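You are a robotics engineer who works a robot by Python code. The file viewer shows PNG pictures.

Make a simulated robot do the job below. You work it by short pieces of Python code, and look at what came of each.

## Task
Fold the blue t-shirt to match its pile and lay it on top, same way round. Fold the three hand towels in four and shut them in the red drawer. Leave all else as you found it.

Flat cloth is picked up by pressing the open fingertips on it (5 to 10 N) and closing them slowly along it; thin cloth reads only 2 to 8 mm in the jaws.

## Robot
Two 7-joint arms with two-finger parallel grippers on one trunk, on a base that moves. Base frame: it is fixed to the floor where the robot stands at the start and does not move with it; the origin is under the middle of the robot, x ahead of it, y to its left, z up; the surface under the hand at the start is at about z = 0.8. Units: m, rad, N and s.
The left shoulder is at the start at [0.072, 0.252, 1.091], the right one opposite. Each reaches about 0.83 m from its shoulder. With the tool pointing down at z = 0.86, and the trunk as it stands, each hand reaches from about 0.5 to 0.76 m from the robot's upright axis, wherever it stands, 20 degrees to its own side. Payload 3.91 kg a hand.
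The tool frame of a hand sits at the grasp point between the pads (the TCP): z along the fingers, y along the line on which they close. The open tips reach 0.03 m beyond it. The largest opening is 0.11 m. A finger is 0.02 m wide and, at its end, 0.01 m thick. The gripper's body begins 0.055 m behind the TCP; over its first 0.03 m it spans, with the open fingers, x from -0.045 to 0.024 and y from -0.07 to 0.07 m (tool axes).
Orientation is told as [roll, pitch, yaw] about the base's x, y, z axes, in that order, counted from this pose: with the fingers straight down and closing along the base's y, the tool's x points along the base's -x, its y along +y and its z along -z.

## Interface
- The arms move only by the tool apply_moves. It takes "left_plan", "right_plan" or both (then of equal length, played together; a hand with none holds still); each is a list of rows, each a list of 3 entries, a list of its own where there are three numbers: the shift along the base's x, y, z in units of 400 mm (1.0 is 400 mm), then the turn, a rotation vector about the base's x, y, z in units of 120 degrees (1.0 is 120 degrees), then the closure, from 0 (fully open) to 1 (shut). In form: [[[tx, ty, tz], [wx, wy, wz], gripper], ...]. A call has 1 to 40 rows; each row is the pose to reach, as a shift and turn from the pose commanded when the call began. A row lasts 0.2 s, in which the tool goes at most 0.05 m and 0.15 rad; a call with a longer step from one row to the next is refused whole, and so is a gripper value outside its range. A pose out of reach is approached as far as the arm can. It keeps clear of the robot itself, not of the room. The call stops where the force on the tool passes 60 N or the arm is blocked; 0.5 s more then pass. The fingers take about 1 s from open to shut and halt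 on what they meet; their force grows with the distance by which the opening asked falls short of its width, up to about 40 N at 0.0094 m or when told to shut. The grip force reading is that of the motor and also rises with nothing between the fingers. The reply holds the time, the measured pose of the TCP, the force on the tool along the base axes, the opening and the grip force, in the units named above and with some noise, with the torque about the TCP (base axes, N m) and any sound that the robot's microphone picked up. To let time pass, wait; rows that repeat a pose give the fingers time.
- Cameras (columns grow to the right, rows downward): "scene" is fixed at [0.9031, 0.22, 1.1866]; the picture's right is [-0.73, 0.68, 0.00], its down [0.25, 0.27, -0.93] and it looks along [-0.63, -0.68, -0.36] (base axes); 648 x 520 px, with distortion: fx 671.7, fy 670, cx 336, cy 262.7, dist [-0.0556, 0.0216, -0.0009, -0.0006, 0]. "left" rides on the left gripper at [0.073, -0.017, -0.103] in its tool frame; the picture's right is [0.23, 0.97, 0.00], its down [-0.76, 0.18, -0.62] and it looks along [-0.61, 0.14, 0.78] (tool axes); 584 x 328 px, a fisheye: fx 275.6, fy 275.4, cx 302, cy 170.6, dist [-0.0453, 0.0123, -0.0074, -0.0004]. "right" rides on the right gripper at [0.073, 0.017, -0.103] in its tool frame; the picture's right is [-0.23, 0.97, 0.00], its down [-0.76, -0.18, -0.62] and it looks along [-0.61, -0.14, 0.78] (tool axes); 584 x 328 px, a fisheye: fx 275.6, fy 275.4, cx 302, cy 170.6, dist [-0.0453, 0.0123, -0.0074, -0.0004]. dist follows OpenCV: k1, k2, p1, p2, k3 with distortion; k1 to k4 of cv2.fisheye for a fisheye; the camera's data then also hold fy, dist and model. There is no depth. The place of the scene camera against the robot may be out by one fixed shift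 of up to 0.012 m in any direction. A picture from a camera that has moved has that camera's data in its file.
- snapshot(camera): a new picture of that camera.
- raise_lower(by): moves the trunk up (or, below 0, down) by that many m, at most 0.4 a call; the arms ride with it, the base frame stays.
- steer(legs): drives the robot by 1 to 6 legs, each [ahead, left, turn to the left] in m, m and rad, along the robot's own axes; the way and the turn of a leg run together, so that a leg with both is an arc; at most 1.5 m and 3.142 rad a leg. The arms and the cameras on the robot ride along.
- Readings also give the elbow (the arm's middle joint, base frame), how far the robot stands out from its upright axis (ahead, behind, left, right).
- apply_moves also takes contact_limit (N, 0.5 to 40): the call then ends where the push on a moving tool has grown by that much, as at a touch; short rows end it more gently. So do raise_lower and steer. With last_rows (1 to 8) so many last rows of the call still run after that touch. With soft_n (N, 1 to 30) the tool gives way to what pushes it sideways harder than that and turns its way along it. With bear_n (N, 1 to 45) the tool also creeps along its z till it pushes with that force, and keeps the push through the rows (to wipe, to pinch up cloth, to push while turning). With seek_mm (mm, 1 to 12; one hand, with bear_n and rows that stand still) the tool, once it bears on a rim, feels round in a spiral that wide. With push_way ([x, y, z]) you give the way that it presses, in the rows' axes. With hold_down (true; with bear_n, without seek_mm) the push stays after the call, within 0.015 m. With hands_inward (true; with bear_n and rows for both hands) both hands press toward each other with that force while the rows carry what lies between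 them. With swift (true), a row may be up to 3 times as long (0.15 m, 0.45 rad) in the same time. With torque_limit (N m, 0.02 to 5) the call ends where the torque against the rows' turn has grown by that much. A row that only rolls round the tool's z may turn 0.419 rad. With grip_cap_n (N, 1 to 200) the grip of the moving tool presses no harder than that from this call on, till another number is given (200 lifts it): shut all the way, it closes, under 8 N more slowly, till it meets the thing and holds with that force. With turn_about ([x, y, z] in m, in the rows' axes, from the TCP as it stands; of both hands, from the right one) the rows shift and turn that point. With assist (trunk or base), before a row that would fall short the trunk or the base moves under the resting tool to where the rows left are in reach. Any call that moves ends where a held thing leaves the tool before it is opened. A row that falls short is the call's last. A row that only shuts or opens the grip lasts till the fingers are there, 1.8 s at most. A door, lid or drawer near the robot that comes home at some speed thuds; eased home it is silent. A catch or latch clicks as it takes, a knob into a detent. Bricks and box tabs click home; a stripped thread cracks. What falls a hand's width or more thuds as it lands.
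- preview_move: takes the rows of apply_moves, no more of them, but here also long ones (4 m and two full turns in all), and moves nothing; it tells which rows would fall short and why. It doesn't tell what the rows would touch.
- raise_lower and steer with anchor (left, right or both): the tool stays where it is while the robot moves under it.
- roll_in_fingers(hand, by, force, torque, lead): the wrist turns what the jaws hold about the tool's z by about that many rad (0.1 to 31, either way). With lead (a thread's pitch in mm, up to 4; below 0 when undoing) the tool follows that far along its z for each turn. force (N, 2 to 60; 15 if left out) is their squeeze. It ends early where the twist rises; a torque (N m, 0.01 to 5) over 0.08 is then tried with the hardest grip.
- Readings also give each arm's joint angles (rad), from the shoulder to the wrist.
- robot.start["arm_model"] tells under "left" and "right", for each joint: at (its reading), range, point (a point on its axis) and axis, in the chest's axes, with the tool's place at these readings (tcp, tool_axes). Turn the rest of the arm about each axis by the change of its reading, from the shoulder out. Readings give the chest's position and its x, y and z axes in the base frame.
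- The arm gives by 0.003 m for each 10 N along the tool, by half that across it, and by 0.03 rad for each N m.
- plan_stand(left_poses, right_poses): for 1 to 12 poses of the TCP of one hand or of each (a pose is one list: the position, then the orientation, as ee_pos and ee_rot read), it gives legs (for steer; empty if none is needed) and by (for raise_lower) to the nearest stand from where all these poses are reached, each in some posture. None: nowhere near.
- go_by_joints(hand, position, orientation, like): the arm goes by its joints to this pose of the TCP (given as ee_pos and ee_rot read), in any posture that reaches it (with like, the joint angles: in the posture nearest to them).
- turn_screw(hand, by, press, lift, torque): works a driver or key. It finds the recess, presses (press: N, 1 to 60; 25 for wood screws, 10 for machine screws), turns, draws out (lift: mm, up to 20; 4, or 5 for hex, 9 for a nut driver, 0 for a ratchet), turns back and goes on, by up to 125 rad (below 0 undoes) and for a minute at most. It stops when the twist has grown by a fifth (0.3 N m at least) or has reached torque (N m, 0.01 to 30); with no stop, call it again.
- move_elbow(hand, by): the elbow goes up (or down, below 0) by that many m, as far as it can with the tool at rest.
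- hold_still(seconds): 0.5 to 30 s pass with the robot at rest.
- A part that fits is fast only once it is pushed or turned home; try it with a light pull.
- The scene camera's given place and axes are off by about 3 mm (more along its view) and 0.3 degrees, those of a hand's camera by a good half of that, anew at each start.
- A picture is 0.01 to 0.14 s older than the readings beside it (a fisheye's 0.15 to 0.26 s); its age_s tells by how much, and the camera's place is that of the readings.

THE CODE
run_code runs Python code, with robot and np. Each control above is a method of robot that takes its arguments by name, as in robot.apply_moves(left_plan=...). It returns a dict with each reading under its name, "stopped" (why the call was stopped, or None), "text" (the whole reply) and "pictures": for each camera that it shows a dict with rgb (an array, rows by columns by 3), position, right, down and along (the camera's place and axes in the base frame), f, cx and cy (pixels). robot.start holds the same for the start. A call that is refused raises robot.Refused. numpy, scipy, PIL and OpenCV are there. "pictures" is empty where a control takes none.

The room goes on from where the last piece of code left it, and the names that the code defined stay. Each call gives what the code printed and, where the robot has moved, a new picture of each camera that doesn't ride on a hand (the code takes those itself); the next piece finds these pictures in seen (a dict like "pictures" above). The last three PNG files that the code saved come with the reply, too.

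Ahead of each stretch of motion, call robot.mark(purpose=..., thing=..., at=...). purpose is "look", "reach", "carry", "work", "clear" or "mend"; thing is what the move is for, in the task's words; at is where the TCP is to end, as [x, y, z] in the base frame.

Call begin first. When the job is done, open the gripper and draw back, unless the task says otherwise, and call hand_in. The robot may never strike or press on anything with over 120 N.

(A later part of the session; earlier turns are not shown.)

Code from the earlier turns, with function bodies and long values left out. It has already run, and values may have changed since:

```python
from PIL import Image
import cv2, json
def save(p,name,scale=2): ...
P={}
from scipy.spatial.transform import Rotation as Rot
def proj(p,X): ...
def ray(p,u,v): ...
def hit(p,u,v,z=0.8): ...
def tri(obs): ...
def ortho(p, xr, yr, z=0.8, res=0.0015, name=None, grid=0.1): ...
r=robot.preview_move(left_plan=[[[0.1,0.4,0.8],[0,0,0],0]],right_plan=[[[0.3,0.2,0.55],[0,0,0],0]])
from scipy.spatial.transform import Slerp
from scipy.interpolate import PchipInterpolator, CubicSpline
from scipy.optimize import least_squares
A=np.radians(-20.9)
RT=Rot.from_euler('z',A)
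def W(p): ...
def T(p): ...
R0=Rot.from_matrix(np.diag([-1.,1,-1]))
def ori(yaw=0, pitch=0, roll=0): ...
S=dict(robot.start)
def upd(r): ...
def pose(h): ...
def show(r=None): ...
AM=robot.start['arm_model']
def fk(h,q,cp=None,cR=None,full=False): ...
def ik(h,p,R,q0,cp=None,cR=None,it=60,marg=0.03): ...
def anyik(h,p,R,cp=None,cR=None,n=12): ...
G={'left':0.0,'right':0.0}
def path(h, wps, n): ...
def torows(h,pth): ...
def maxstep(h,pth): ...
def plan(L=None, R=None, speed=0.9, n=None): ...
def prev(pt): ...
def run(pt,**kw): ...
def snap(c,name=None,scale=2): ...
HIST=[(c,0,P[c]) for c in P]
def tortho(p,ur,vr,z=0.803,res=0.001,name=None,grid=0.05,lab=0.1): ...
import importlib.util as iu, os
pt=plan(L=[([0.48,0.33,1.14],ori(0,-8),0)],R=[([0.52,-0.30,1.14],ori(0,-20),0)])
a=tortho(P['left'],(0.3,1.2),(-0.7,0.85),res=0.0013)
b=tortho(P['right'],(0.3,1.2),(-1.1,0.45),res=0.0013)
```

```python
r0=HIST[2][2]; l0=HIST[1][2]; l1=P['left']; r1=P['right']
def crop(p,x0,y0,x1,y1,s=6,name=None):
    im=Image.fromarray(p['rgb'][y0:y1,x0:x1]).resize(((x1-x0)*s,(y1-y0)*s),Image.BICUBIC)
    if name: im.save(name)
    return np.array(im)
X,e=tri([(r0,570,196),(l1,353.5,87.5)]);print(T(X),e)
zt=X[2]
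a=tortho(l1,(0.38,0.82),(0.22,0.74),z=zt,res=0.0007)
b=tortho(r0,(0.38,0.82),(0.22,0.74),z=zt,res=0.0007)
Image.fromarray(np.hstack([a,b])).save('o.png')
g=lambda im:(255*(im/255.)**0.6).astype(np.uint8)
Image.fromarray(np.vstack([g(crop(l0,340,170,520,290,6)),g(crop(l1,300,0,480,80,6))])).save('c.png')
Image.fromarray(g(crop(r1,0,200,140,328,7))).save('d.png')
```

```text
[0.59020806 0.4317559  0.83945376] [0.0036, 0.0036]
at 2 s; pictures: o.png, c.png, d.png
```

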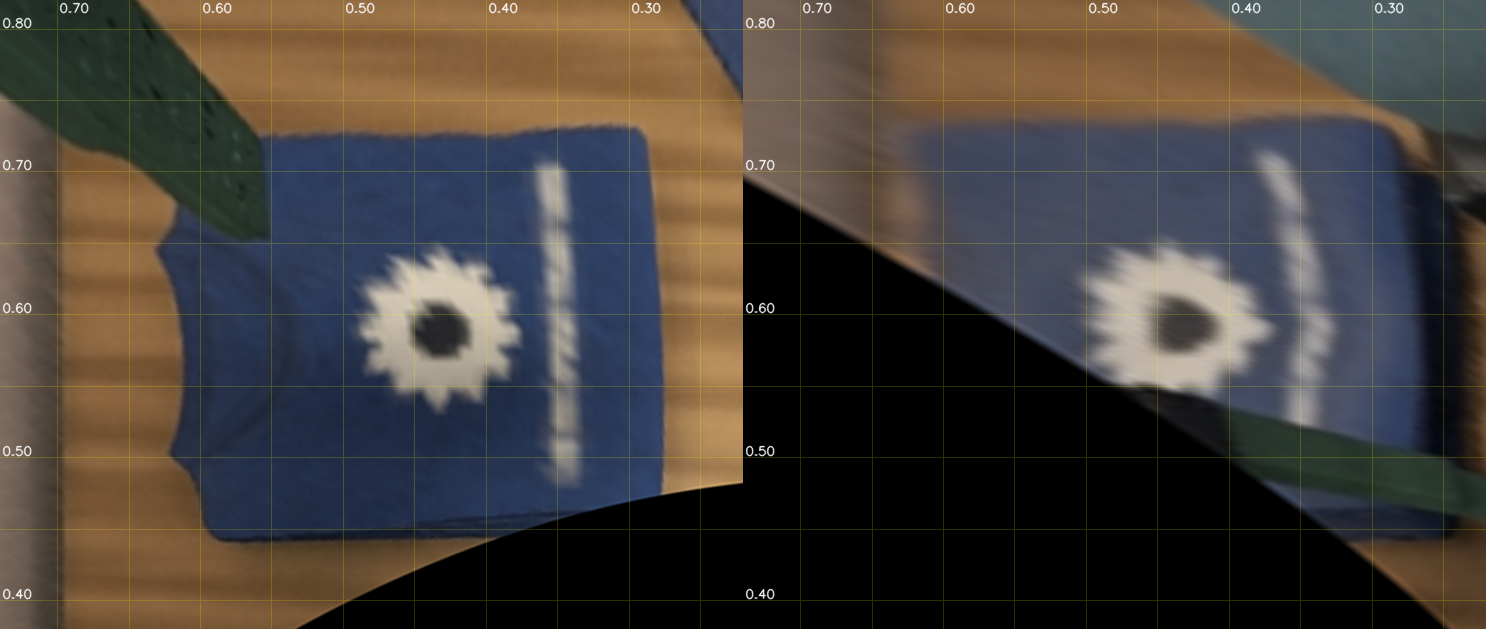

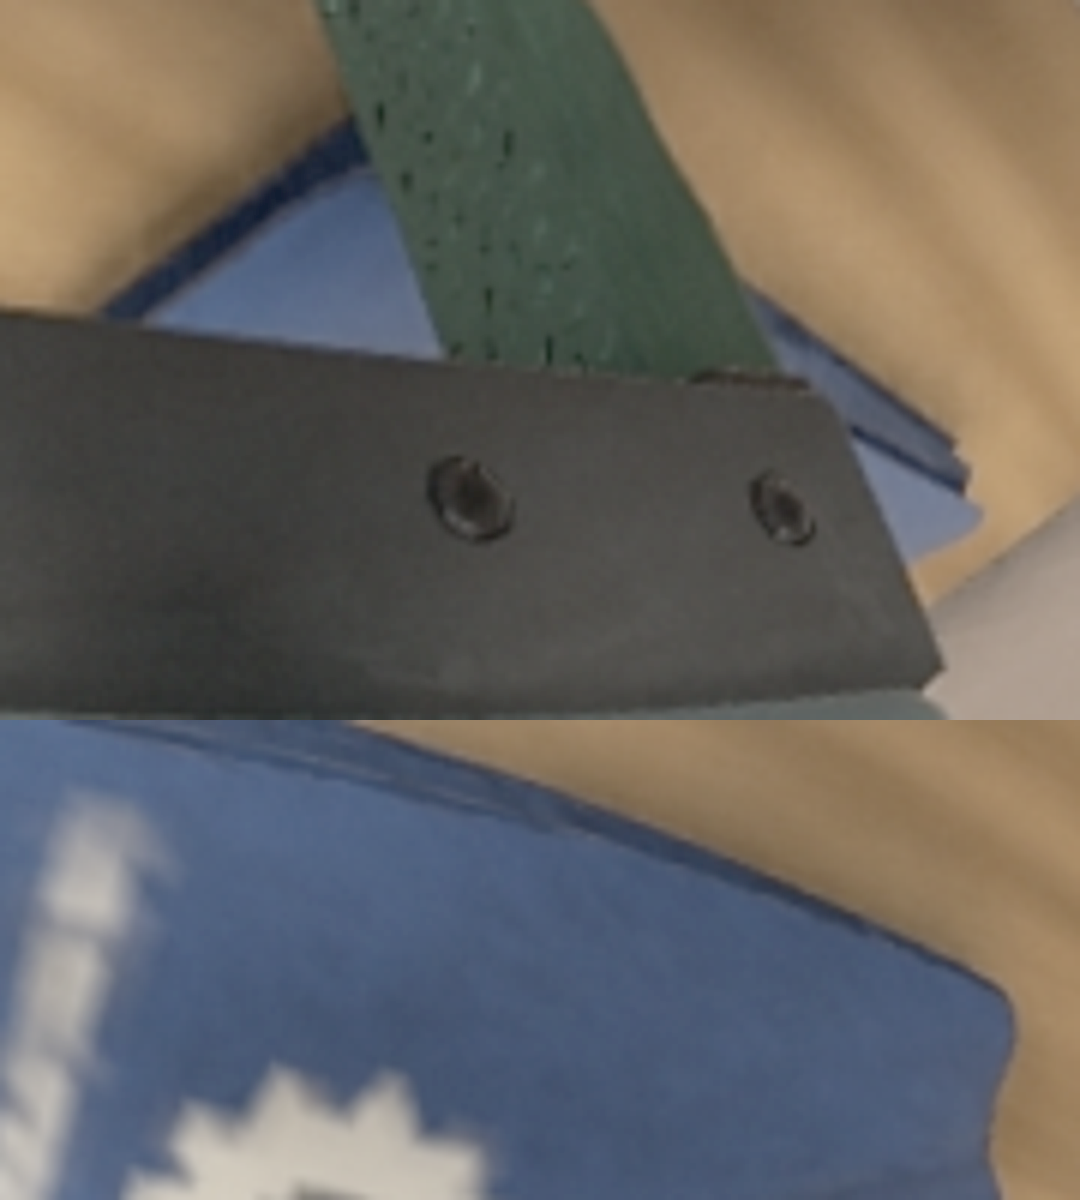

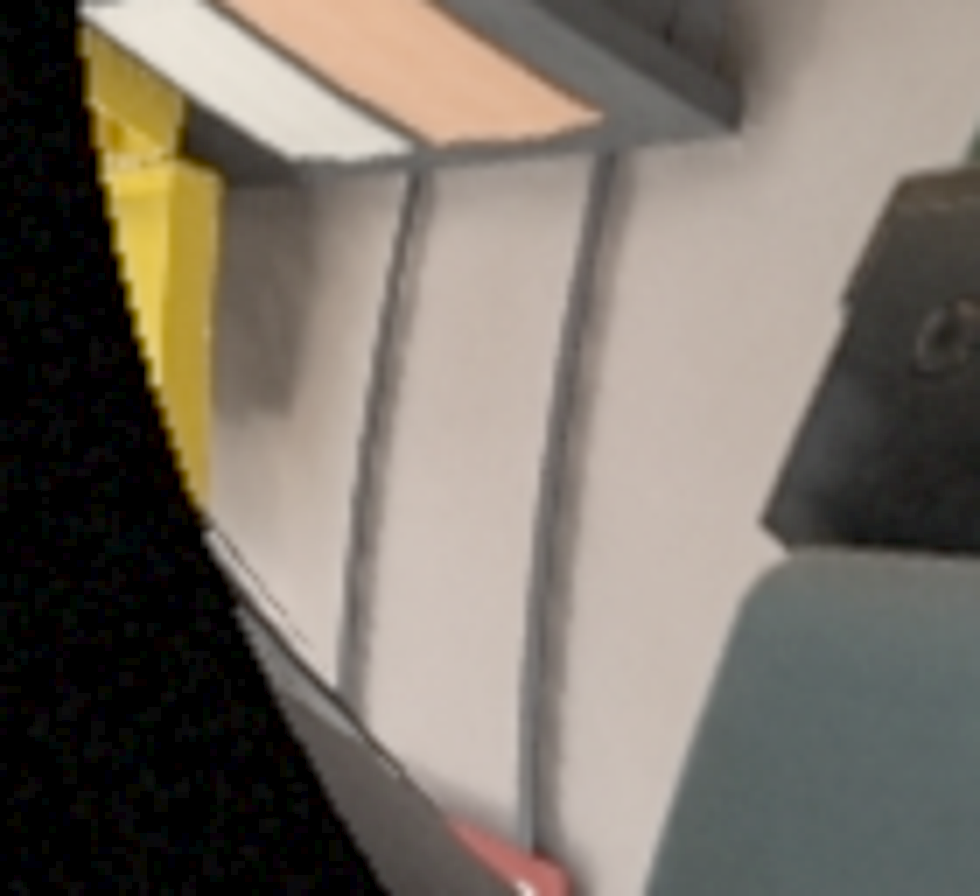

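```python
sc=snap('scene')
for px in [(609,290),(612,310),(596,150),(570,40),(620,375),(597,435),(630,355)]:
    w=ray(sc,*px); print(px,[ (sc['position']+w*(y-sc['position'][1])/w[1]).round(3) for y in(0.1,0,-0.1,-0.15)])
print('baseboard',[T(hit(l0,*px,0.0)).round(3) for px in [(447,76),(480,38),(514,0)]])
print('baseboard r',[T(hit(r0,*px,0.0)).round(3) for px in [(516,37),(523,2)]])
print('table corner',T(hit(l1,528.5,26,0.8)))
a=tortho(r1,(0.72,1.12),(-0.52,0.32),res=0.0007,grid=0.02)
b=tortho(sc,(0.32,0.9),(-0.52,0.32),res=0.0007,grid=0.02)
Image.fromarray(np.vstack([a,b])).save('o.png')
```

```text
(609, 290) [array([0.622, 0.1  , 1.065]), array([0.388, 0.   , 0.963]), array([ 0.154, -0.1  ,  0.862]), array([ 0.037, -0.15 ,  0.811])]
(612, 310) [array([0.615, 0.1  , 1.053]), array([0.375, 0.   , 0.941]), array([ 0.136, -0.1  ,  0.829]), array([ 0.016, -0.15 ,  0.773])]
(596, 150) [array([0.654, 0.1  , 1.134]), array([0.447, 0.   , 1.09 ]), array([ 0.24 , -0.1  ,  1.046]), array([ 0.136, -0.15 ,  1.024])]
(570, 40) [array([0.684, 0.1  , 1.176]), array([0.502, 0.   , 1.167]), array([ 0.319, -0.1  ,  1.157]), array([ 0.228, -0.15 ,  1.153])]
(620, 375) [array([0.592, 0.1  , 1.008]), array([0.332, 0.   , 0.858]), array([ 0.072, -0.1  ,  0.709]), array([-0.057, -0.15 ,  0.635])]
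(597, 435) [array([0.607, 0.1  , 0.978]), array([ 0.361, -0.   ,  0.804]), array([ 0.114, -0.1  ,  0.63 ]), array([-0.009, -0.15 ,  0.543])]
(630, 355) [array([0.583, 0.1  , 1.016]), array([0.316, 0.   , 0.874]), array([ 0.05 , -0.1  ,  0.732]), array([-0.084, -0.15 ,  0.661])]
baseboard [array([0.265, 0.769, 0.   ]), array([0.015, 0.767, 0.   ]), array([-0.286,  0.776,  0.   ])]
baseboard r [array([0.269, 0.775, 0.   ]), array([0.058, 0.765, 0.   ])]
table corner [0.33471414 0.73264201 0.8       ]
at 2 s; pictures: o.png
```

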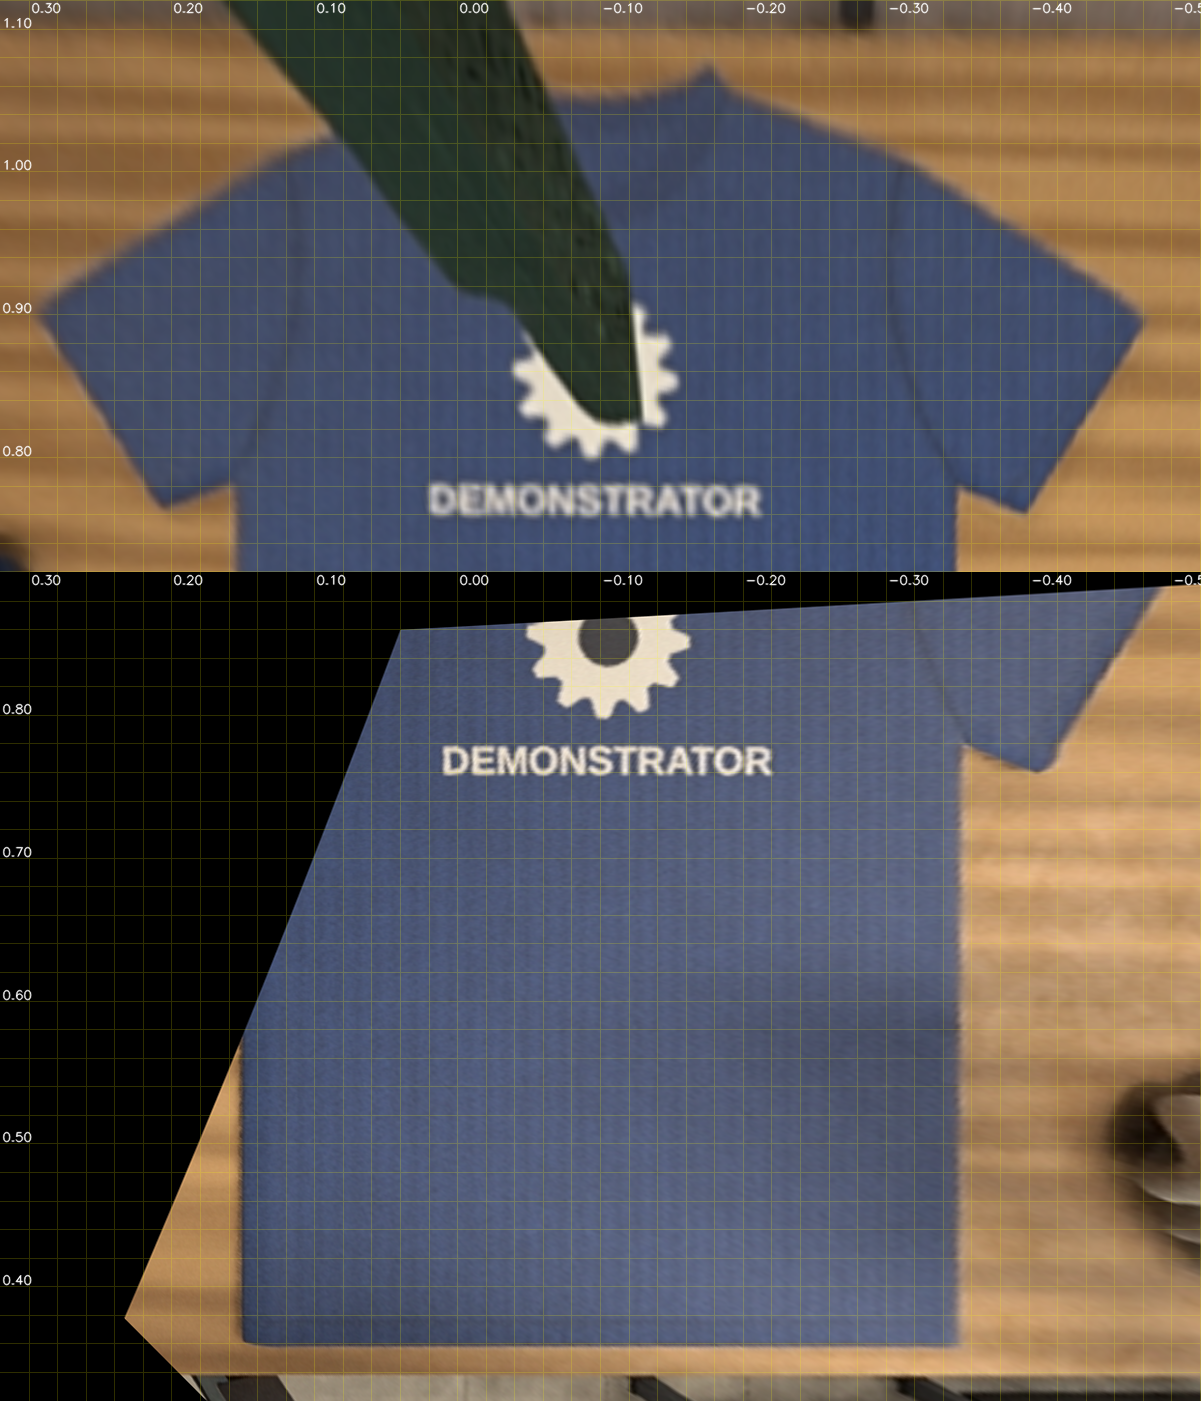

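```python
for tgt,o in [([0.2,-0.6,0.98],ori(10,-10)),([0.17,-0.6,0.98],ori(0,-10)),([0.2,-0.62,1.0],ori(20,-10))]:
    pt=plan(R=[(tgt,o,0)]); prev(pt)
```

```text
preview(11 rows): right hand would fall short: row 9, 10, 11 (row 9: joint 2, 6 at its end (1 is at the shoulder); short by 0.026 m and 0.017 rad; another posture of the arm reaches the last pose; with assist the robot looks for a place from which the rows are in reach)
preview(11 rows): right hand would fall short: row 8, 9, 10, 11 (row 8: joint 2, 6 at its end (1 is at the shoulder); short by 0.013 m and 0.0 rad; another posture of the arm reaches the last pose; with assist the robot looks for a place from which the rows are in reach)
preview(11 rows): right hand would fall short: row 9, 10, 11 (row 9: joint 2, 6 at its end (1 is at the shoulder); short by 0.012 m and 0.0 rad; another posture of the arm reaches the last pose; with assist the robot looks for a place from which the rows are in reach)
at 2 s; pictures: scene
```

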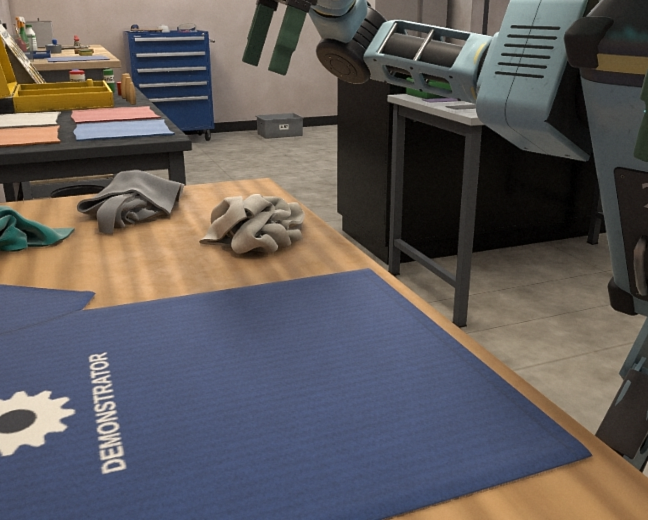

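```python
for tgt,o in [([0.22,-0.58,0.95],ori(50,0)),([0.22,-0.55,0.95],ori(40,0)),([0.2,-0.6,0.93],ori(45,0)),([0.18,-0.6,0.93],ori(60,0)),([0.2,-0.65,0.95],ori(45,0)),([0.2,-0.55,0.93],ori(45,-5))]:
    pt=plan(R=[([0.32,-0.5,1.04],ori(25,-10),0),(tgt,o,0)]); prev(pt)
```

```text
preview(11 rows): right hand would fall short: row 10, 11 (row 10: joint 2, 6 at its end (1 is at the shoulder); short by 0.033 m and 0.087 rad; another posture of the arm reaches the last pose; with assist the robot looks for a place from which the rows are in reach)
preview(10 rows): right hand would fall short: row 9, 10 (row 9: joint 2, 6 at its end (1 is at the shoulder); short by 0.028 m and 0.052 rad; another posture of the arm reaches the last pose; with assist the robot looks for a place from which the rows are in reach)
preview(11 rows): right hand would fall short: row 9, 10, 11 (row 9: joint 2, 6 at its end (1 is at the shoulder); short by 0.02 m and 0.035 rad; another posture of the arm reaches the last pose; with assist the robot looks for a place from which the rows are in reach)
preview(12 rows): right hand would fall short: row 9, 10, 11, 12 (row 9: joint 2, 6 at its end (1 is at the shoulder); short by 0.005 m and 0.017 rad; another posture of the arm reaches the last pose; with assist the robot looks for a place from which the rows are in reach)
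preview(12 rows): right hand would fall short: row 10, 11, 12 (row 10: joint 2, 6 at its end (1 is at the shoulder); short by 0.026 m and 0.052 rad; another posture of the arm reaches the last pose; with assist the robot looks for a place from which the rows are in reach)
preview(11 rows): right hand would fall short: row 9, 10, 11 (row 9: joint 2, 6 at its end (1 is at the shoulder); short by 0.019 m and 0.035 rad; another posture of the arm reaches the last pose; with assist the robot looks for a place from which the rows are in reach)
at 2 s; pictures: scene
```

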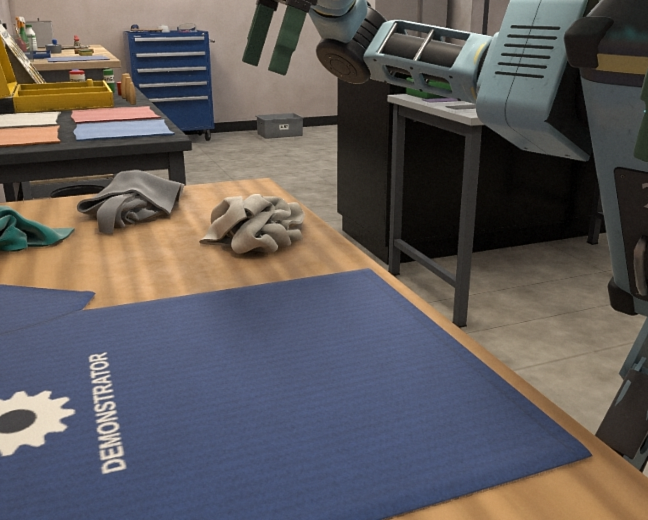

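```python
def ikn(h,pT,R,like,cp=None,cR=None):
    lim=np.array(AM[h]['range']);Rt=(R*R0).as_matrix();p=W(pT);like=np.array(like,float)
    def f(q):
        x,Rx=fk(h,q,cp,cR)
        return np.r_[(p-x)*100,25*cv2.Rodrigues(Rt@Rx.T)[0].ravel(),0.05*(q-like)]
    s=least_squares(f,np.clip(like,lim[:,0]+0.06,lim[:,1]-0.06),bounds=(lim[:,0]+0.05,lim[:,1]-0.05))
    return s.x,np.linalg.norm(s.fun[:6])/100
for tgt,o in [([0.22,-0.58,0.95],ori(50,0)),([0.2,-0.62,0.97],ori(45,0)),([0.2,-0.65,0.95],ori(45,0)),([0.2,-0.65,1.0],ori(45,-5))]:
    q,e=ikn('right',tgt,o,[2.1,1.7,-1.3,2,1.6,-1.7,1.0]);print(tgt,q.round(2),round(e,4),T(fk('right',q,full=True)[2][3]).round(3))
```

```text
[0.22, -0.58, 0.95] [ 2.25  2.52 -1.39  1.93  1.56 -1.96 -1.1 ] 0.0527 [ 0.002 -0.504  1.058]
[0.2, -0.62, 0.97] [ 2.2   2.52 -1.33  1.74  1.56 -1.96 -1.21] 0.0524 [ 0.    -0.504  1.073]
[0.2, -0.65, 0.95] [ 2.28  2.52 -1.37  1.65  1.46 -1.96 -1.32] 0.0395 [ 0.003 -0.503  1.051]
[0.2, -0.65, 1.0] [ 2.16  2.52 -1.25  1.58  1.63 -1.96 -1.34] 0.0362 [-1.000e-03 -5.040e-01  1.085e+00]
at 2 s; pictures: none, as the robot has not moved
```

```python
def leg_to(u,v,hd):
    b=S['robot x, y, heading']; d=W([u,v,0])[:2]-np.array(b[:2]); th=np.radians(hd)+A-b[2]
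    th=(th+np.pi)%(2*np.pi)-np.pi
    a=-(b[2]+th/2); d=np.array([[np.cos(a),-np.sin(a)],[np.sin(a),np.cos(a)]])@d/np.sinc(th/2/np.pi)
    return [float(d[0]),float(d[1]),float(th)]
def after(h,u,v,hd):
    b=S['robot x, y, heading']; p=np.array(S[h+'_ee_pos'])-np.r_[b[:2],0]
    return (W([u,v,0])+Rot.from_euler('z',np.radians(hd)+A-b[2]).apply(p)).tolist()
robot.mark(purpose='reach',thing='blue t-shirt',at=after('left',0.035,-0.1,0))
r=upd(robot.steer(legs=[leg_to(0.035,-0.1,0)]));show(r)
for h,v,y in(('left',0.133,-90),('right',-0.332,90)):
    for z in(0.87,0.83):
        q,e=ikn(h,[0.70,v,z],ori(y),[2.0,0.4,-1.2,0.9,1.2,-1.5,0]);print(h,q.round(2),round(e,4),T(fk(h,q,full=True)[2][3]).round(3))
prev(plan(L=[([0.70,0.133,0.87],ori(-90),0.6)],R=[([0.70,-0.332,0.87],ori(90),0.6)]))
```

```text
left T [0.6029 0.035  1.1395] rpy [  0.1  -8.  -21.1] F [-0.1  0.1 -0.1] w 0.1099 gf 0.0 q [ 2.5   0.45 -1.46  1.36  1.8  -1.8   0.6 ]
right T [ 0.4129 -0.5667  1.1401] rpy [ -0.1 -20.  -21.3] F [ 0.3 -0.1 -0.1] w 0.1099 gf 0.1 q [-0.59  1.66  1.89  2.05  1.68 -2.02  0.92]
base T [ 0.036 -0.097] hd -0.2 chest [ 0.092 -0.1    1.1  ] t 4.0
left [ 1.95  0.44 -1.34  1.    1.37 -1.63 -1.03] 0.0 [0.422 0.266 1.048]
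left [ 1.88  0.43 -1.33  0.97  1.32 -1.57 -1.05] 0.0 [0.42  0.262 1.027]
right [ 1.94  0.42 -1.33  0.98  1.35 -1.64 -1.04] 0.0 [ 0.421 -0.462  1.047]
right [ 1.88  0.41 -1.34  0.95  1.33 -1.57 -1.05] 0.0 [ 0.419 -0.458  1.028]
preview(15 rows): right hand would fall short: row 14, 15 (row 14: joint 2 at its end (1 is at the shoulder); short by 0.01 m and 0.035 rad; another posture of the arm reaches the last pose; with assist the robot looks for a place from which the rows are in reach)
at 4 s; pictures: scene
```

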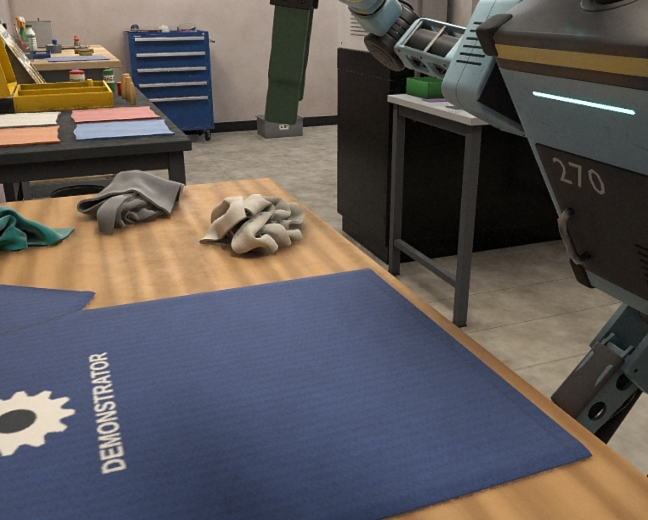

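```python
def gbj(h,pT,R,like=None):
    kw={} if like is None else {'like':[float(x) for x in like]}
    r=upd(robot.go_by_joints(hand=h,position=W(pT).tolist(),orientation=R.as_euler('xyz').tolist(),**kw));show(r);return r
tg=[0.66,-0.335,0.97]
q,e=ikn('right',tg,ori(70),[2.0,0.5,-1.3,1.0,1.3,-1.6,-0.7]);print(q.round(2),e)
robot.mark(purpose='reach',thing='blue t-shirt',at=W(tg).tolist())
gbj('right',tg,ori(70),q)
snap('right','right.png')
prev(plan(L=[([0.69,0.125,0.93],ori(-80),0.5),([0.70,0.133,0.845],ori(-90),0.6)],R=[([0.695,-0.333,0.89],ori(86),0.5),([0.70,-0.332,0.845],ori(90),0.6)]))
```

```text
[ 2.1   0.54 -1.34  1.24  1.49 -1.79 -0.54] 4.4232447347629926e-07
left T [0.603  0.035  1.1395] rpy [  0.   -8.  -21.1] F [ 0.   0.  -0.1] w 0.1099 gf 0.0 q [ 2.49  0.45 -1.44  1.36  1.79 -1.81  0.6 ]
right T [ 0.66   -0.3354  0.9705] rpy [-0.1  0.  70. ] F [ 0.2 -0.2 -0.3] w 0.1099 gf 0.1 q [ 2.11  0.55 -1.35  1.24  1.5  -1.78 -0.54]
base T [ 0.036 -0.098] hd -0.2 chest [ 0.092 -0.1    1.1  ] t 10.8
preview(10 rows): every row is in reach
at 11 s; pictures: scene, right.png
```

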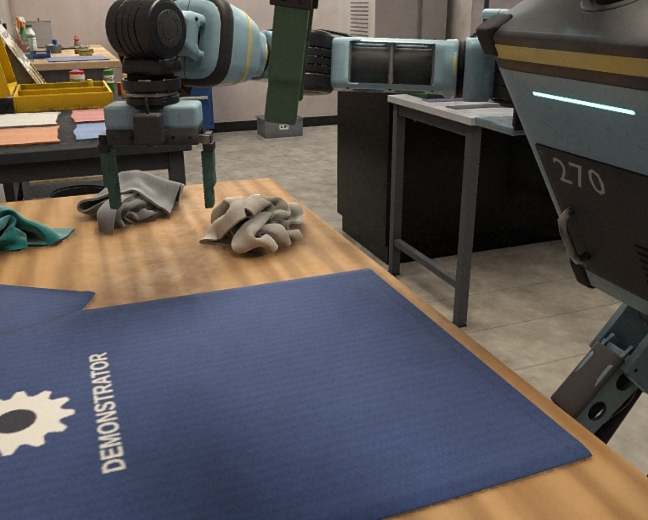

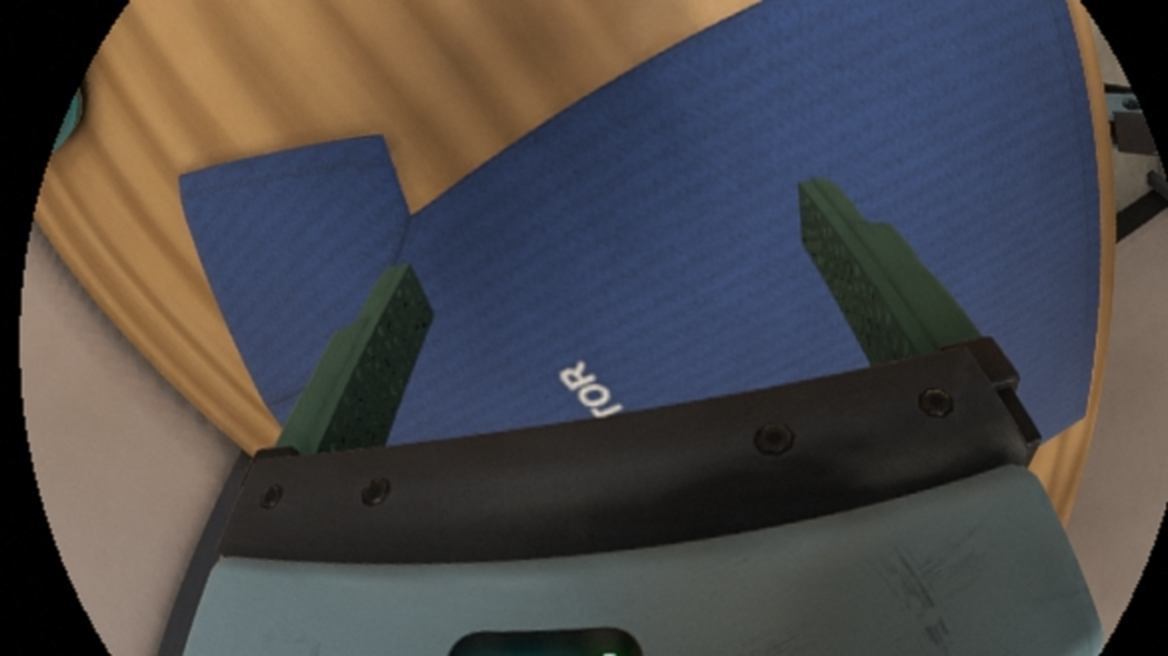

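```python
p=P['right']
print([T(hit(p,u/2,v/2,0.802)).round(3) for u,v in[(411,215),(600,86),(382,135),(180,178),(1086,416)]])
pt=plan(L=[([0.69,0.125,0.93],ori(-80),0.45),([0.70,0.132,0.842],ori(-90),0.55)],R=[([0.693,-0.332,0.885],ori(86),0.45),([0.70,-0.331,0.842],ori(90),0.55)])
robot.mark(purpose='reach',thing='blue t-shirt',at=W([0.70,0.132,0.842]).tolist())
run(pt)
snap('left','left.png');snap('right','right.png')
```

```text
[array([ 0.78 , -0.351,  0.802]), array([ 0.652, -0.35 ,  0.802]), array([ 0.76 , -0.398,  0.802]), array([ 0.897, -0.481,  0.802]), array([0.349, 0.164, 0.802])]
   left joints allow a turn about the tool's z of : [1.92, -4.014]
   right joints allow a turn about the tool's z of : [4.014, -1.92]
left T [0.7    0.1323 0.8424] rpy [ -0.1  -0.1 -90.1] F [-0.   0.1 -0.2] w 0.0499 gf 0.1 q [ 2.02  0.44 -1.61  0.98  1.56 -1.47 -1.03]
right T [ 0.7008 -0.3304  0.8415] rpy [ 0.   0.3 90. ] F [ 0.1 -0.1 -0.1] w 0.049 gf 0.0 q [ 1.94  0.41 -1.43  0.95  1.4  -1.55 -1.04]
base T [ 0.036 -0.098] hd -0.2 chest [ 0.092 -0.1    1.1  ] t 13.9
at 14 s; pictures: scene, left.png, right.png
```

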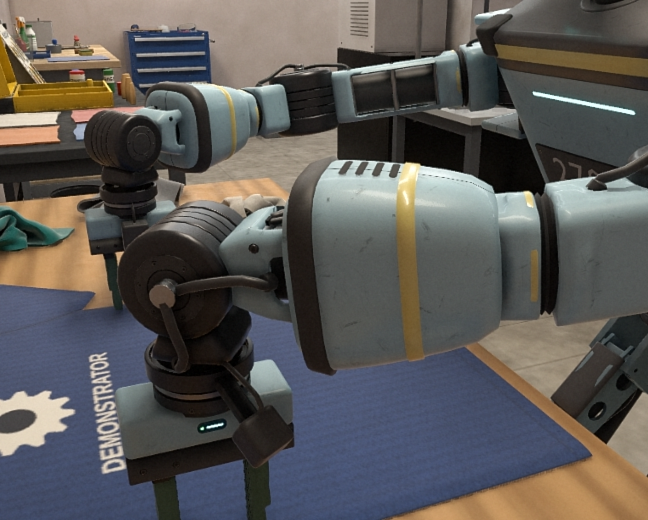

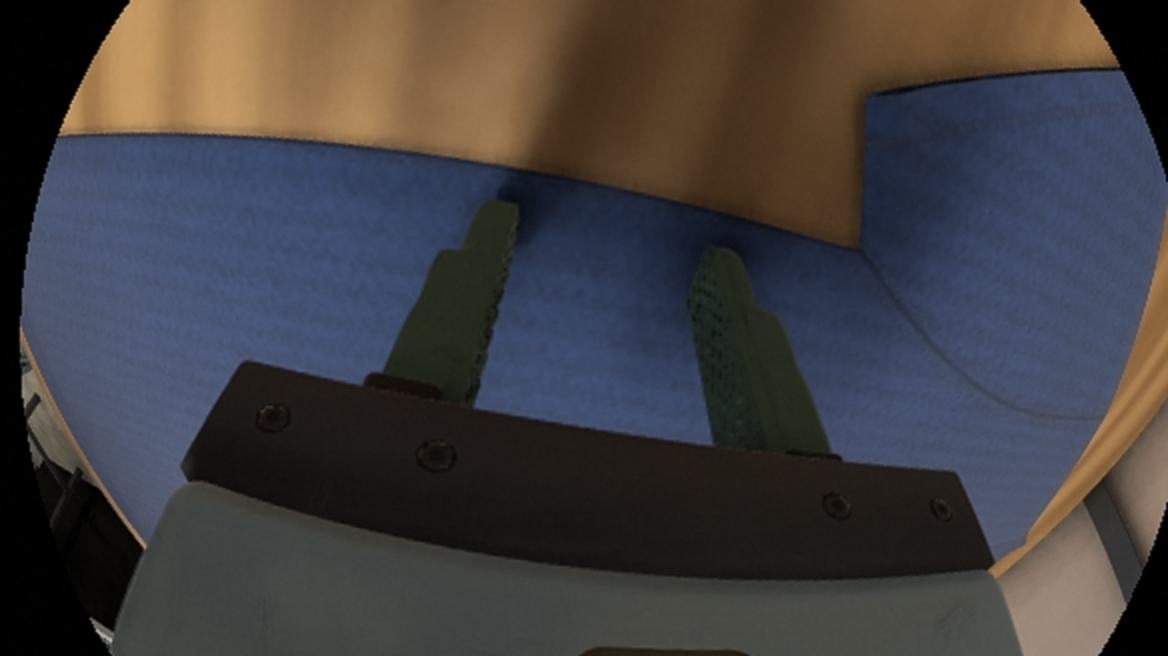

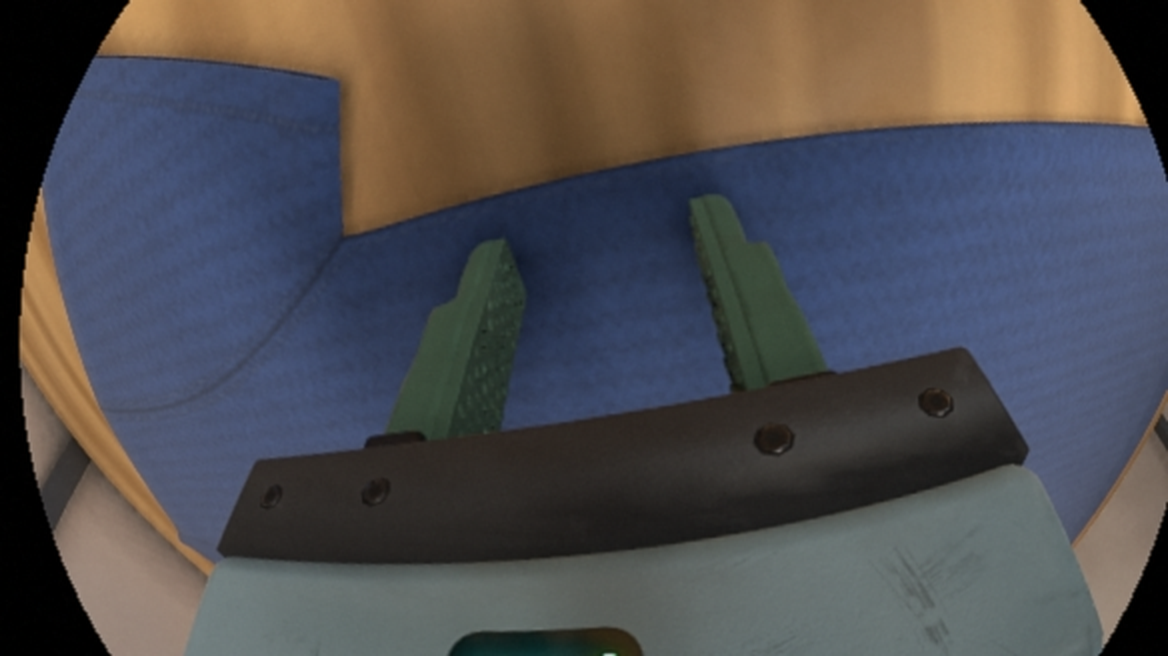

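```python
def still(hs,gs,**kw):
    r=upd(robot.apply_moves(**{h+'_plan':[[[0,0,0],[0,0,0],float(g)] for g in gs[h]] for h in hs},**kw))
    for h in hs:G[h]=float(gs[h][-1])
    show(r);return r
def press(hs,n=5,F=7): return still(hs,{h:[G[h]]*n for h in hs},bear_n=F)
def shut(hs,n=9,F=7): return still(hs,{h:list(np.linspace(G[h],1,n+1)[1:])+[1] for h in hs},bear_n=F)
B=('left','right')
robot.mark(purpose='reach',thing='blue t-shirt',at=W([0.70,0.132,0.831]).tolist())
r=press(B); print(r['text'])
if min(S['left_force'][2],S['right_force'][2])>4:
    shut(B)
snap('left','left.png');snap('right','right.png')
```

```text
left_mean force : [0.26, 0.24, 3.06]
   right_mean force : [-0.17, -0.13, 3.31]
   left joints allow a turn about the tool's z of : [1.92, -4.014]
   right joints allow a turn about the tool's z of : [4.014, -1.92]
left T [0.7001 0.1322 0.8346] rpy [  0.2  -0.2 -90. ] F [0.3 0.6 6.7] w 0.0499 gf 0.1 q [ 2.01  0.44 -1.61  0.97  1.54 -1.46 -1.03]
right T [ 0.7007 -0.3302  0.836 ] rpy [-0.1 -0.1 89.9] F [-1.4 -0.9  8.6] w 0.049 gf 0.1 q [ 1.93  0.41 -1.43  0.94  1.4  -1.54 -1.05]
base T [ 0.036 -0.098] hd -0.2 chest [ 0.09 -0.1   1.1 ] t 15.2
clock: 15.2
left_ee_pos: [0.7012, -0.1262, 0.8346]
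left_ee_rot: [0.004, -0.003, -1.935]
left_force: [0.5, 0.5, 6.7]
left_mean force: [0.26, 0.24, 3.06]
left_moment: [-0.03, -0.05, 0.0]
left_grip_width: 0.0499
left_finger_force: 0.1
left_joint angles: [2.007, 0.436, -1.607, 0.969, 1.545, -1.456, -1.031]
left_elbow: [0.4899, 0.0962, 1.0591]
right_ee_pos: [0.5368, -0.5584, 0.836]
right_ee_rot: [-0.002, -0.002, 1.204]
right_force: [-1.6, -0.3, 8.6]
right_mean force: [-0.17, -0.13, 3.31]
right_moment: [0.0, -0.06, 0.01]
right_grip_width: 0.049
right_finger_force: 0.1
right_joint angles: [1.93, 0.407, -1.428, 0.939, 1.401, -1.538, -1.049]
right_elbow: [0.2301, -0.5781, 1.0402]
left joints allow a turn about the tool's z of: [1.92, -4.014]
right joints allow a turn about the tool's z of: [4.014, -1.92]
trunk travel left (down, up): [-0.354, 0.16]
robot x, y, heading: [-0.001, -0.104, -0.369]
stands out: [0.72, 0.31, 0.43, 0.43]
chest position: [0.049, -0.1253, 1.1005]
chest axes: [[0.8045, -0.3115, -0.5057], [0.3611, 0.9325, 0.0], [0.4716, -0.1826, 0.8627]]
   left_mean force : [-0.02, 0.3, 6.93]
   right_mean force : [-0.02, 0.28, 7.11]
   left joints allow a turn about the tool's z of : [1.92, -4.014]
   right joints allow a turn about the tool's z of : [4.014, -1.92]
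left T [0.7    0.1316 0.8348] rpy [  0.3  -0.2 -90.1] F [-0.2  0.6  6.6] w 0.0035 gf 39.8 q [ 2.    0.44 -1.6   0.97  1.54 -1.46 -1.03]
right T [ 0.7003 -0.3299  0.8361] rpy [-0.  -0.4 90. ] F [-0.1  0.5  7.2] w 0.0067 gf 5.7 q [ 1.93  0.41 -1.42  0.94  1.4  -1.54 -1.05]
base T [ 0.036 -0.098] hd -0.2 chest [ 0.091 -0.099  1.1  ] t 23.8
at 24 s; pictures: scene, left.png, right.png
```

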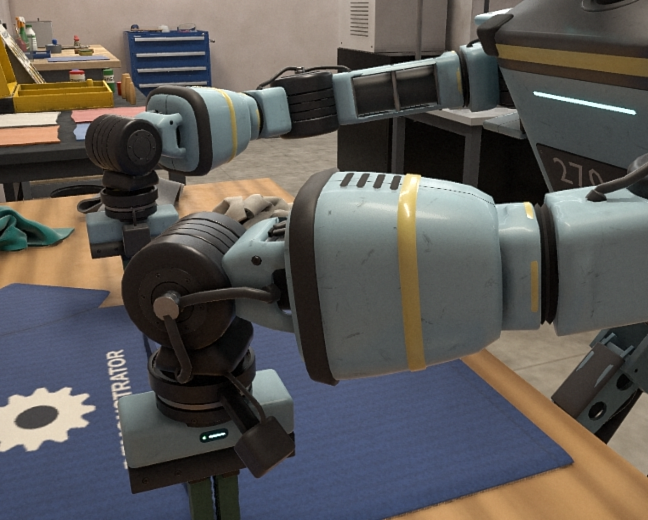

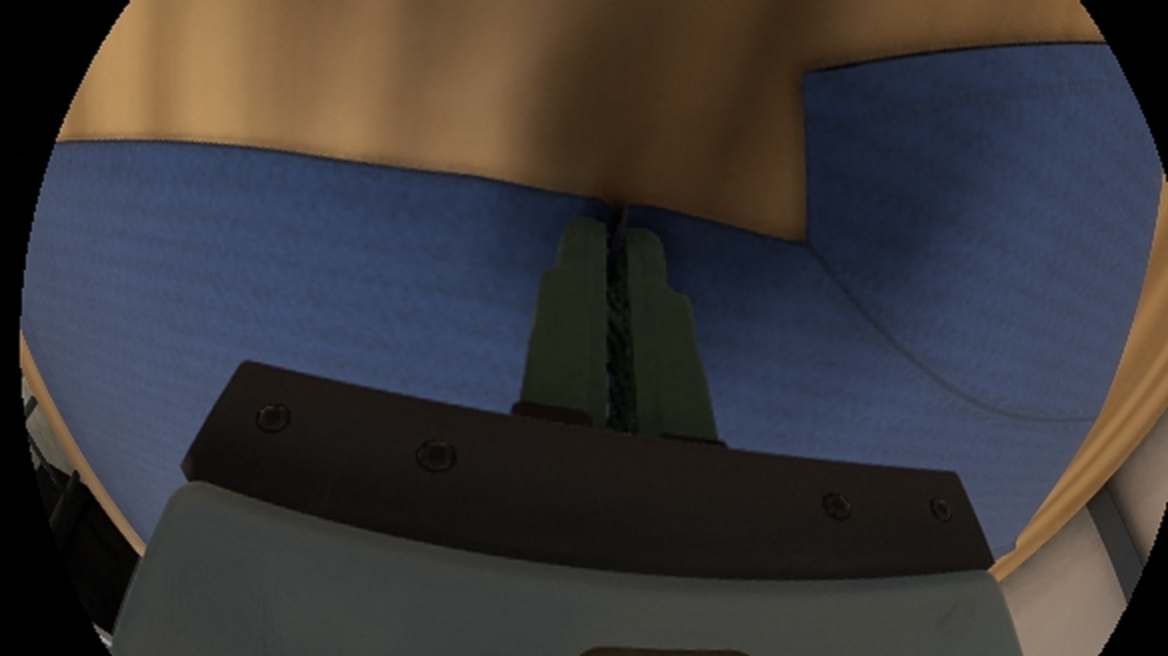

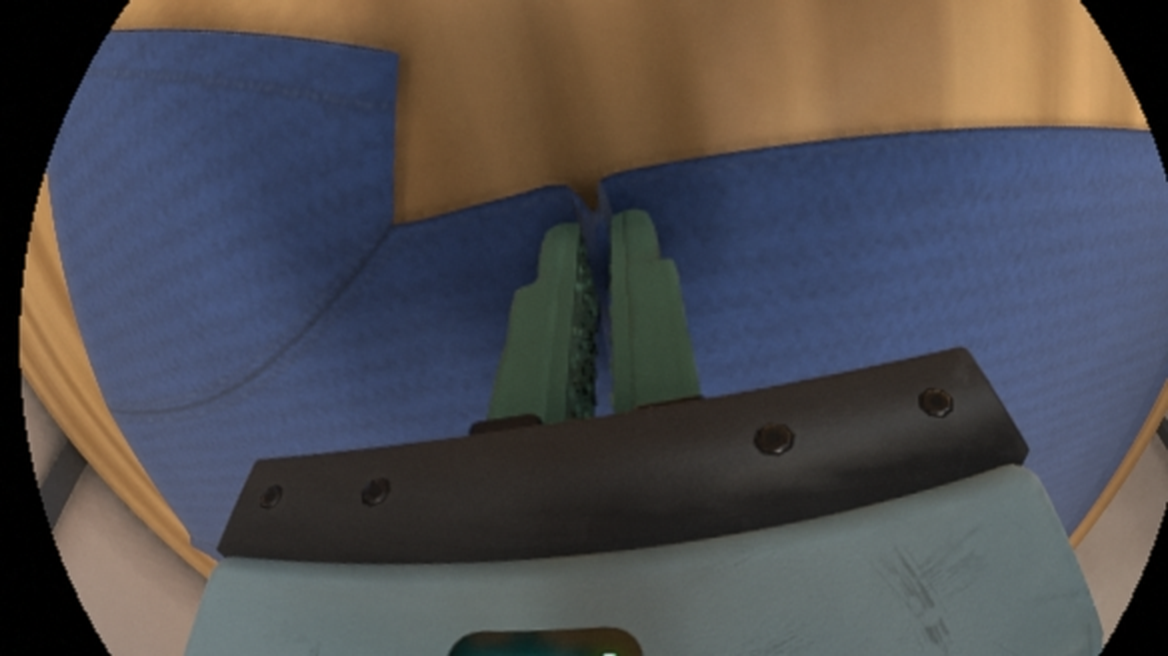

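```python
ZT=0.804
def tipw(tip,R,g):  # waypoint from the fingertip position (table frame)
    zt=T((R*R0).apply([0,0,1.])); return (np.asarray(tip,float)-0.03*zt,R,g)
def oz(th,phi,yaw,psi=0): # frame angle, forward tilt, inward tilt (about frame x), own yaw
    return RT*Rot.from_euler('z',th,degrees=True)*Rot.from_euler('y',-phi,degrees=True)*Rot.from_euler('x',psi,degrees=True)*Rot.from_euler('z',yaw,degrees=True)
def two(M,h,th,phi,hs,g=1,yl=-90,yr=90,psi=0):
    l=np.array([-np.sin(np.radians(th)),np.cos(np.radians(th))]);M=np.array(M)
    pl,pr=(phi,phi) if np.isscalar(phi) else phi
    return tipw(np.r_[M+hs*l,ZT+h],oz(th,pl,yl,-psi),g),tipw(np.r_[M-hs*l,ZT+h],oz(th,pr,yr,psi),g)
def plan2(ks,**kw): return plan(L=[k[0] for k in ks],R=[k[1] for k in ks],**kw)
th=20;c=np.array([np.cos(np.radians(th)),np.sin(np.radians(th))]);F=np.array([0.455,-0.17]);hs=0.232
up=[two((0.70,-0.099),0.08,0,4,hs),two((0.70,-0.099),0.22,0,20,hs),two((0.715,-0.095),0.36,3,42,hs),two(F+0.35*c,0.37,th,55,hs)]
dn=[two(F+0.30*c,0.31,th,52,hs),two(F+0.16*c,0.15,th,35,hs),two(F+0.04*c,0.03,th,18,hs),two(F,0.01,th,15,hs)]
prev(plan2(up+dn,speed=0.7))
```

```text
preview(29 rows): every row is in reach
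at 24 s; pictures: scene
```

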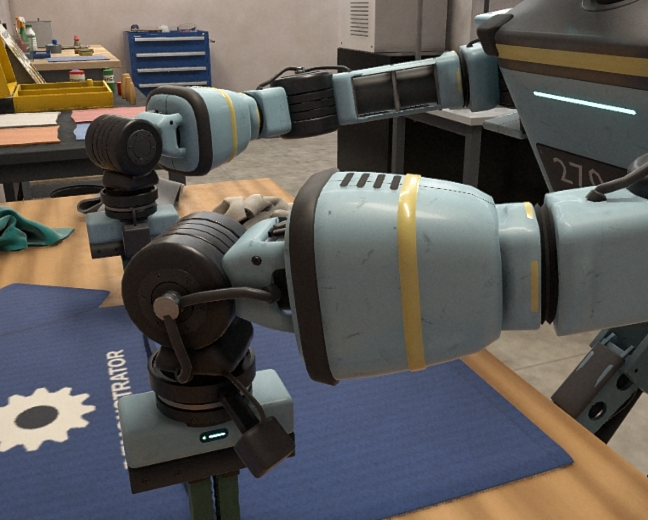

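```python
robot.mark(purpose='work',thing='blue t-shirt',at=W(up[-1][0][0]).tolist())
run(plan2(up,speed=0.55))
snap('left','left.png');snap('right','right.png')
```

```text
left joints allow a turn about the tool's z of : [2.793, -4.538]
   right joints allow a turn about the tool's z of : [4.538, -1.396]
left T [0.6816 0.1605 1.1867] rpy [ 54.7  -0.  -69.7] F [ 0.3 -0.8 -0.8] w 0.0035 gf 40.0 q [ 2.53  0.7  -1.54  1.67  1.01 -1.57 -0.33]
right T [ 0.8403 -0.2768  1.1862] rpy [-5.480e+01  1.000e-01  1.094e+02] F [-0.2  0.8 -0.7] w 0.0035 gf 39.7 q [ 2.3   0.27 -1.14  0.71  1.25 -1.07 -1.49]
base T [ 0.036 -0.098] hd -0.2 chest [ 0.092 -0.1    1.1  ] t 28.6
at 29 s; pictures: scene, left.png, right.png
```

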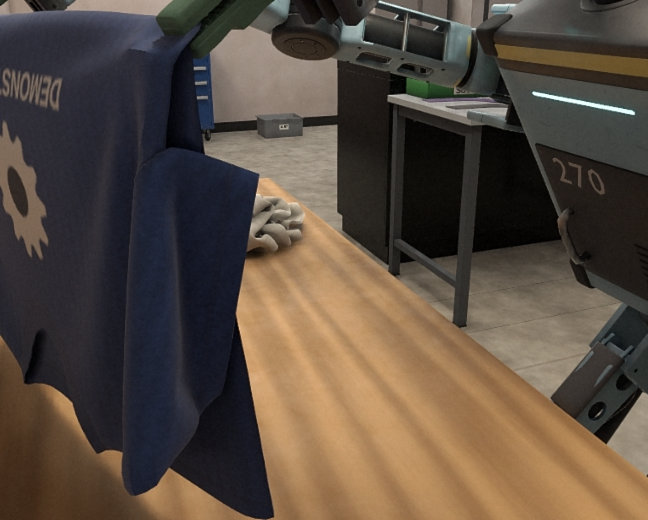

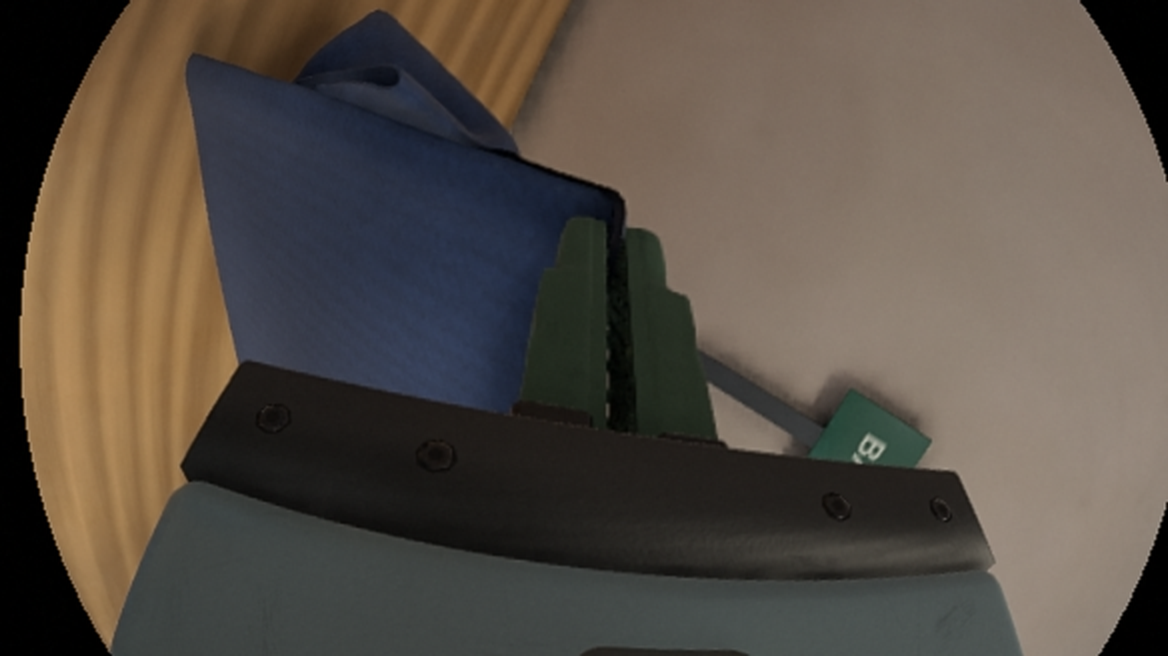

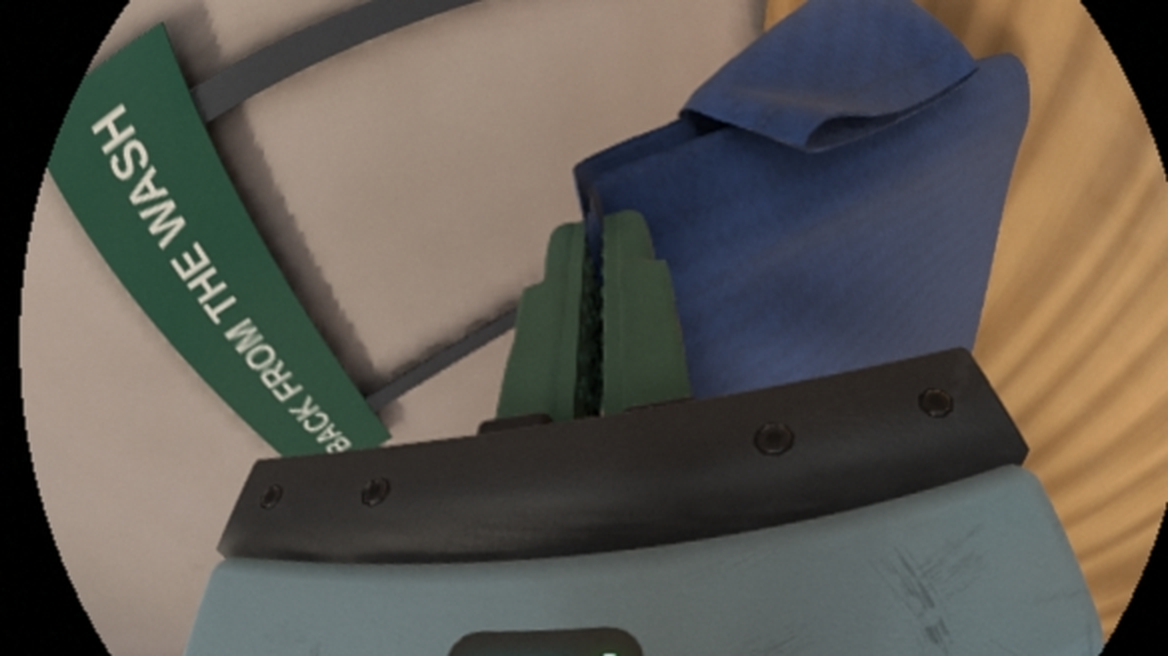

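```python
sc=snap('scene','scene.png')
for nm,a,b in [('hem corner',(272,518),(95,28)),('sleeve low corner',(259,175),(198,34)),('sleeve low corner2',(259,175),(150,40)),('sleeve tip',(133,495),(190,5))]:
    X,e=tri([(sc,*a),(P['left'],*b)]);print(nm,T(X).round(3),e)
Image.fromarray(g(crop(P['left'],70,0,330,130,5))).save('c.png')
Image.fromarray(g(crop(P['right'],270,0,530,130,5))).save('d.png')
```

```text
hem corner [0.673 0.172 0.856] [0.0027, 0.0027]
sleeve low corner [0.673 0.195 1.101] [0.0026, 0.0026]
sleeve low corner2 [0.659 0.18  1.092] [0.0133, 0.0133]
sleeve tip [0.759 0.227 0.945] [0.0007, 0.0007]
at 32 s; pictures: scene.png, c.png, d.png
```

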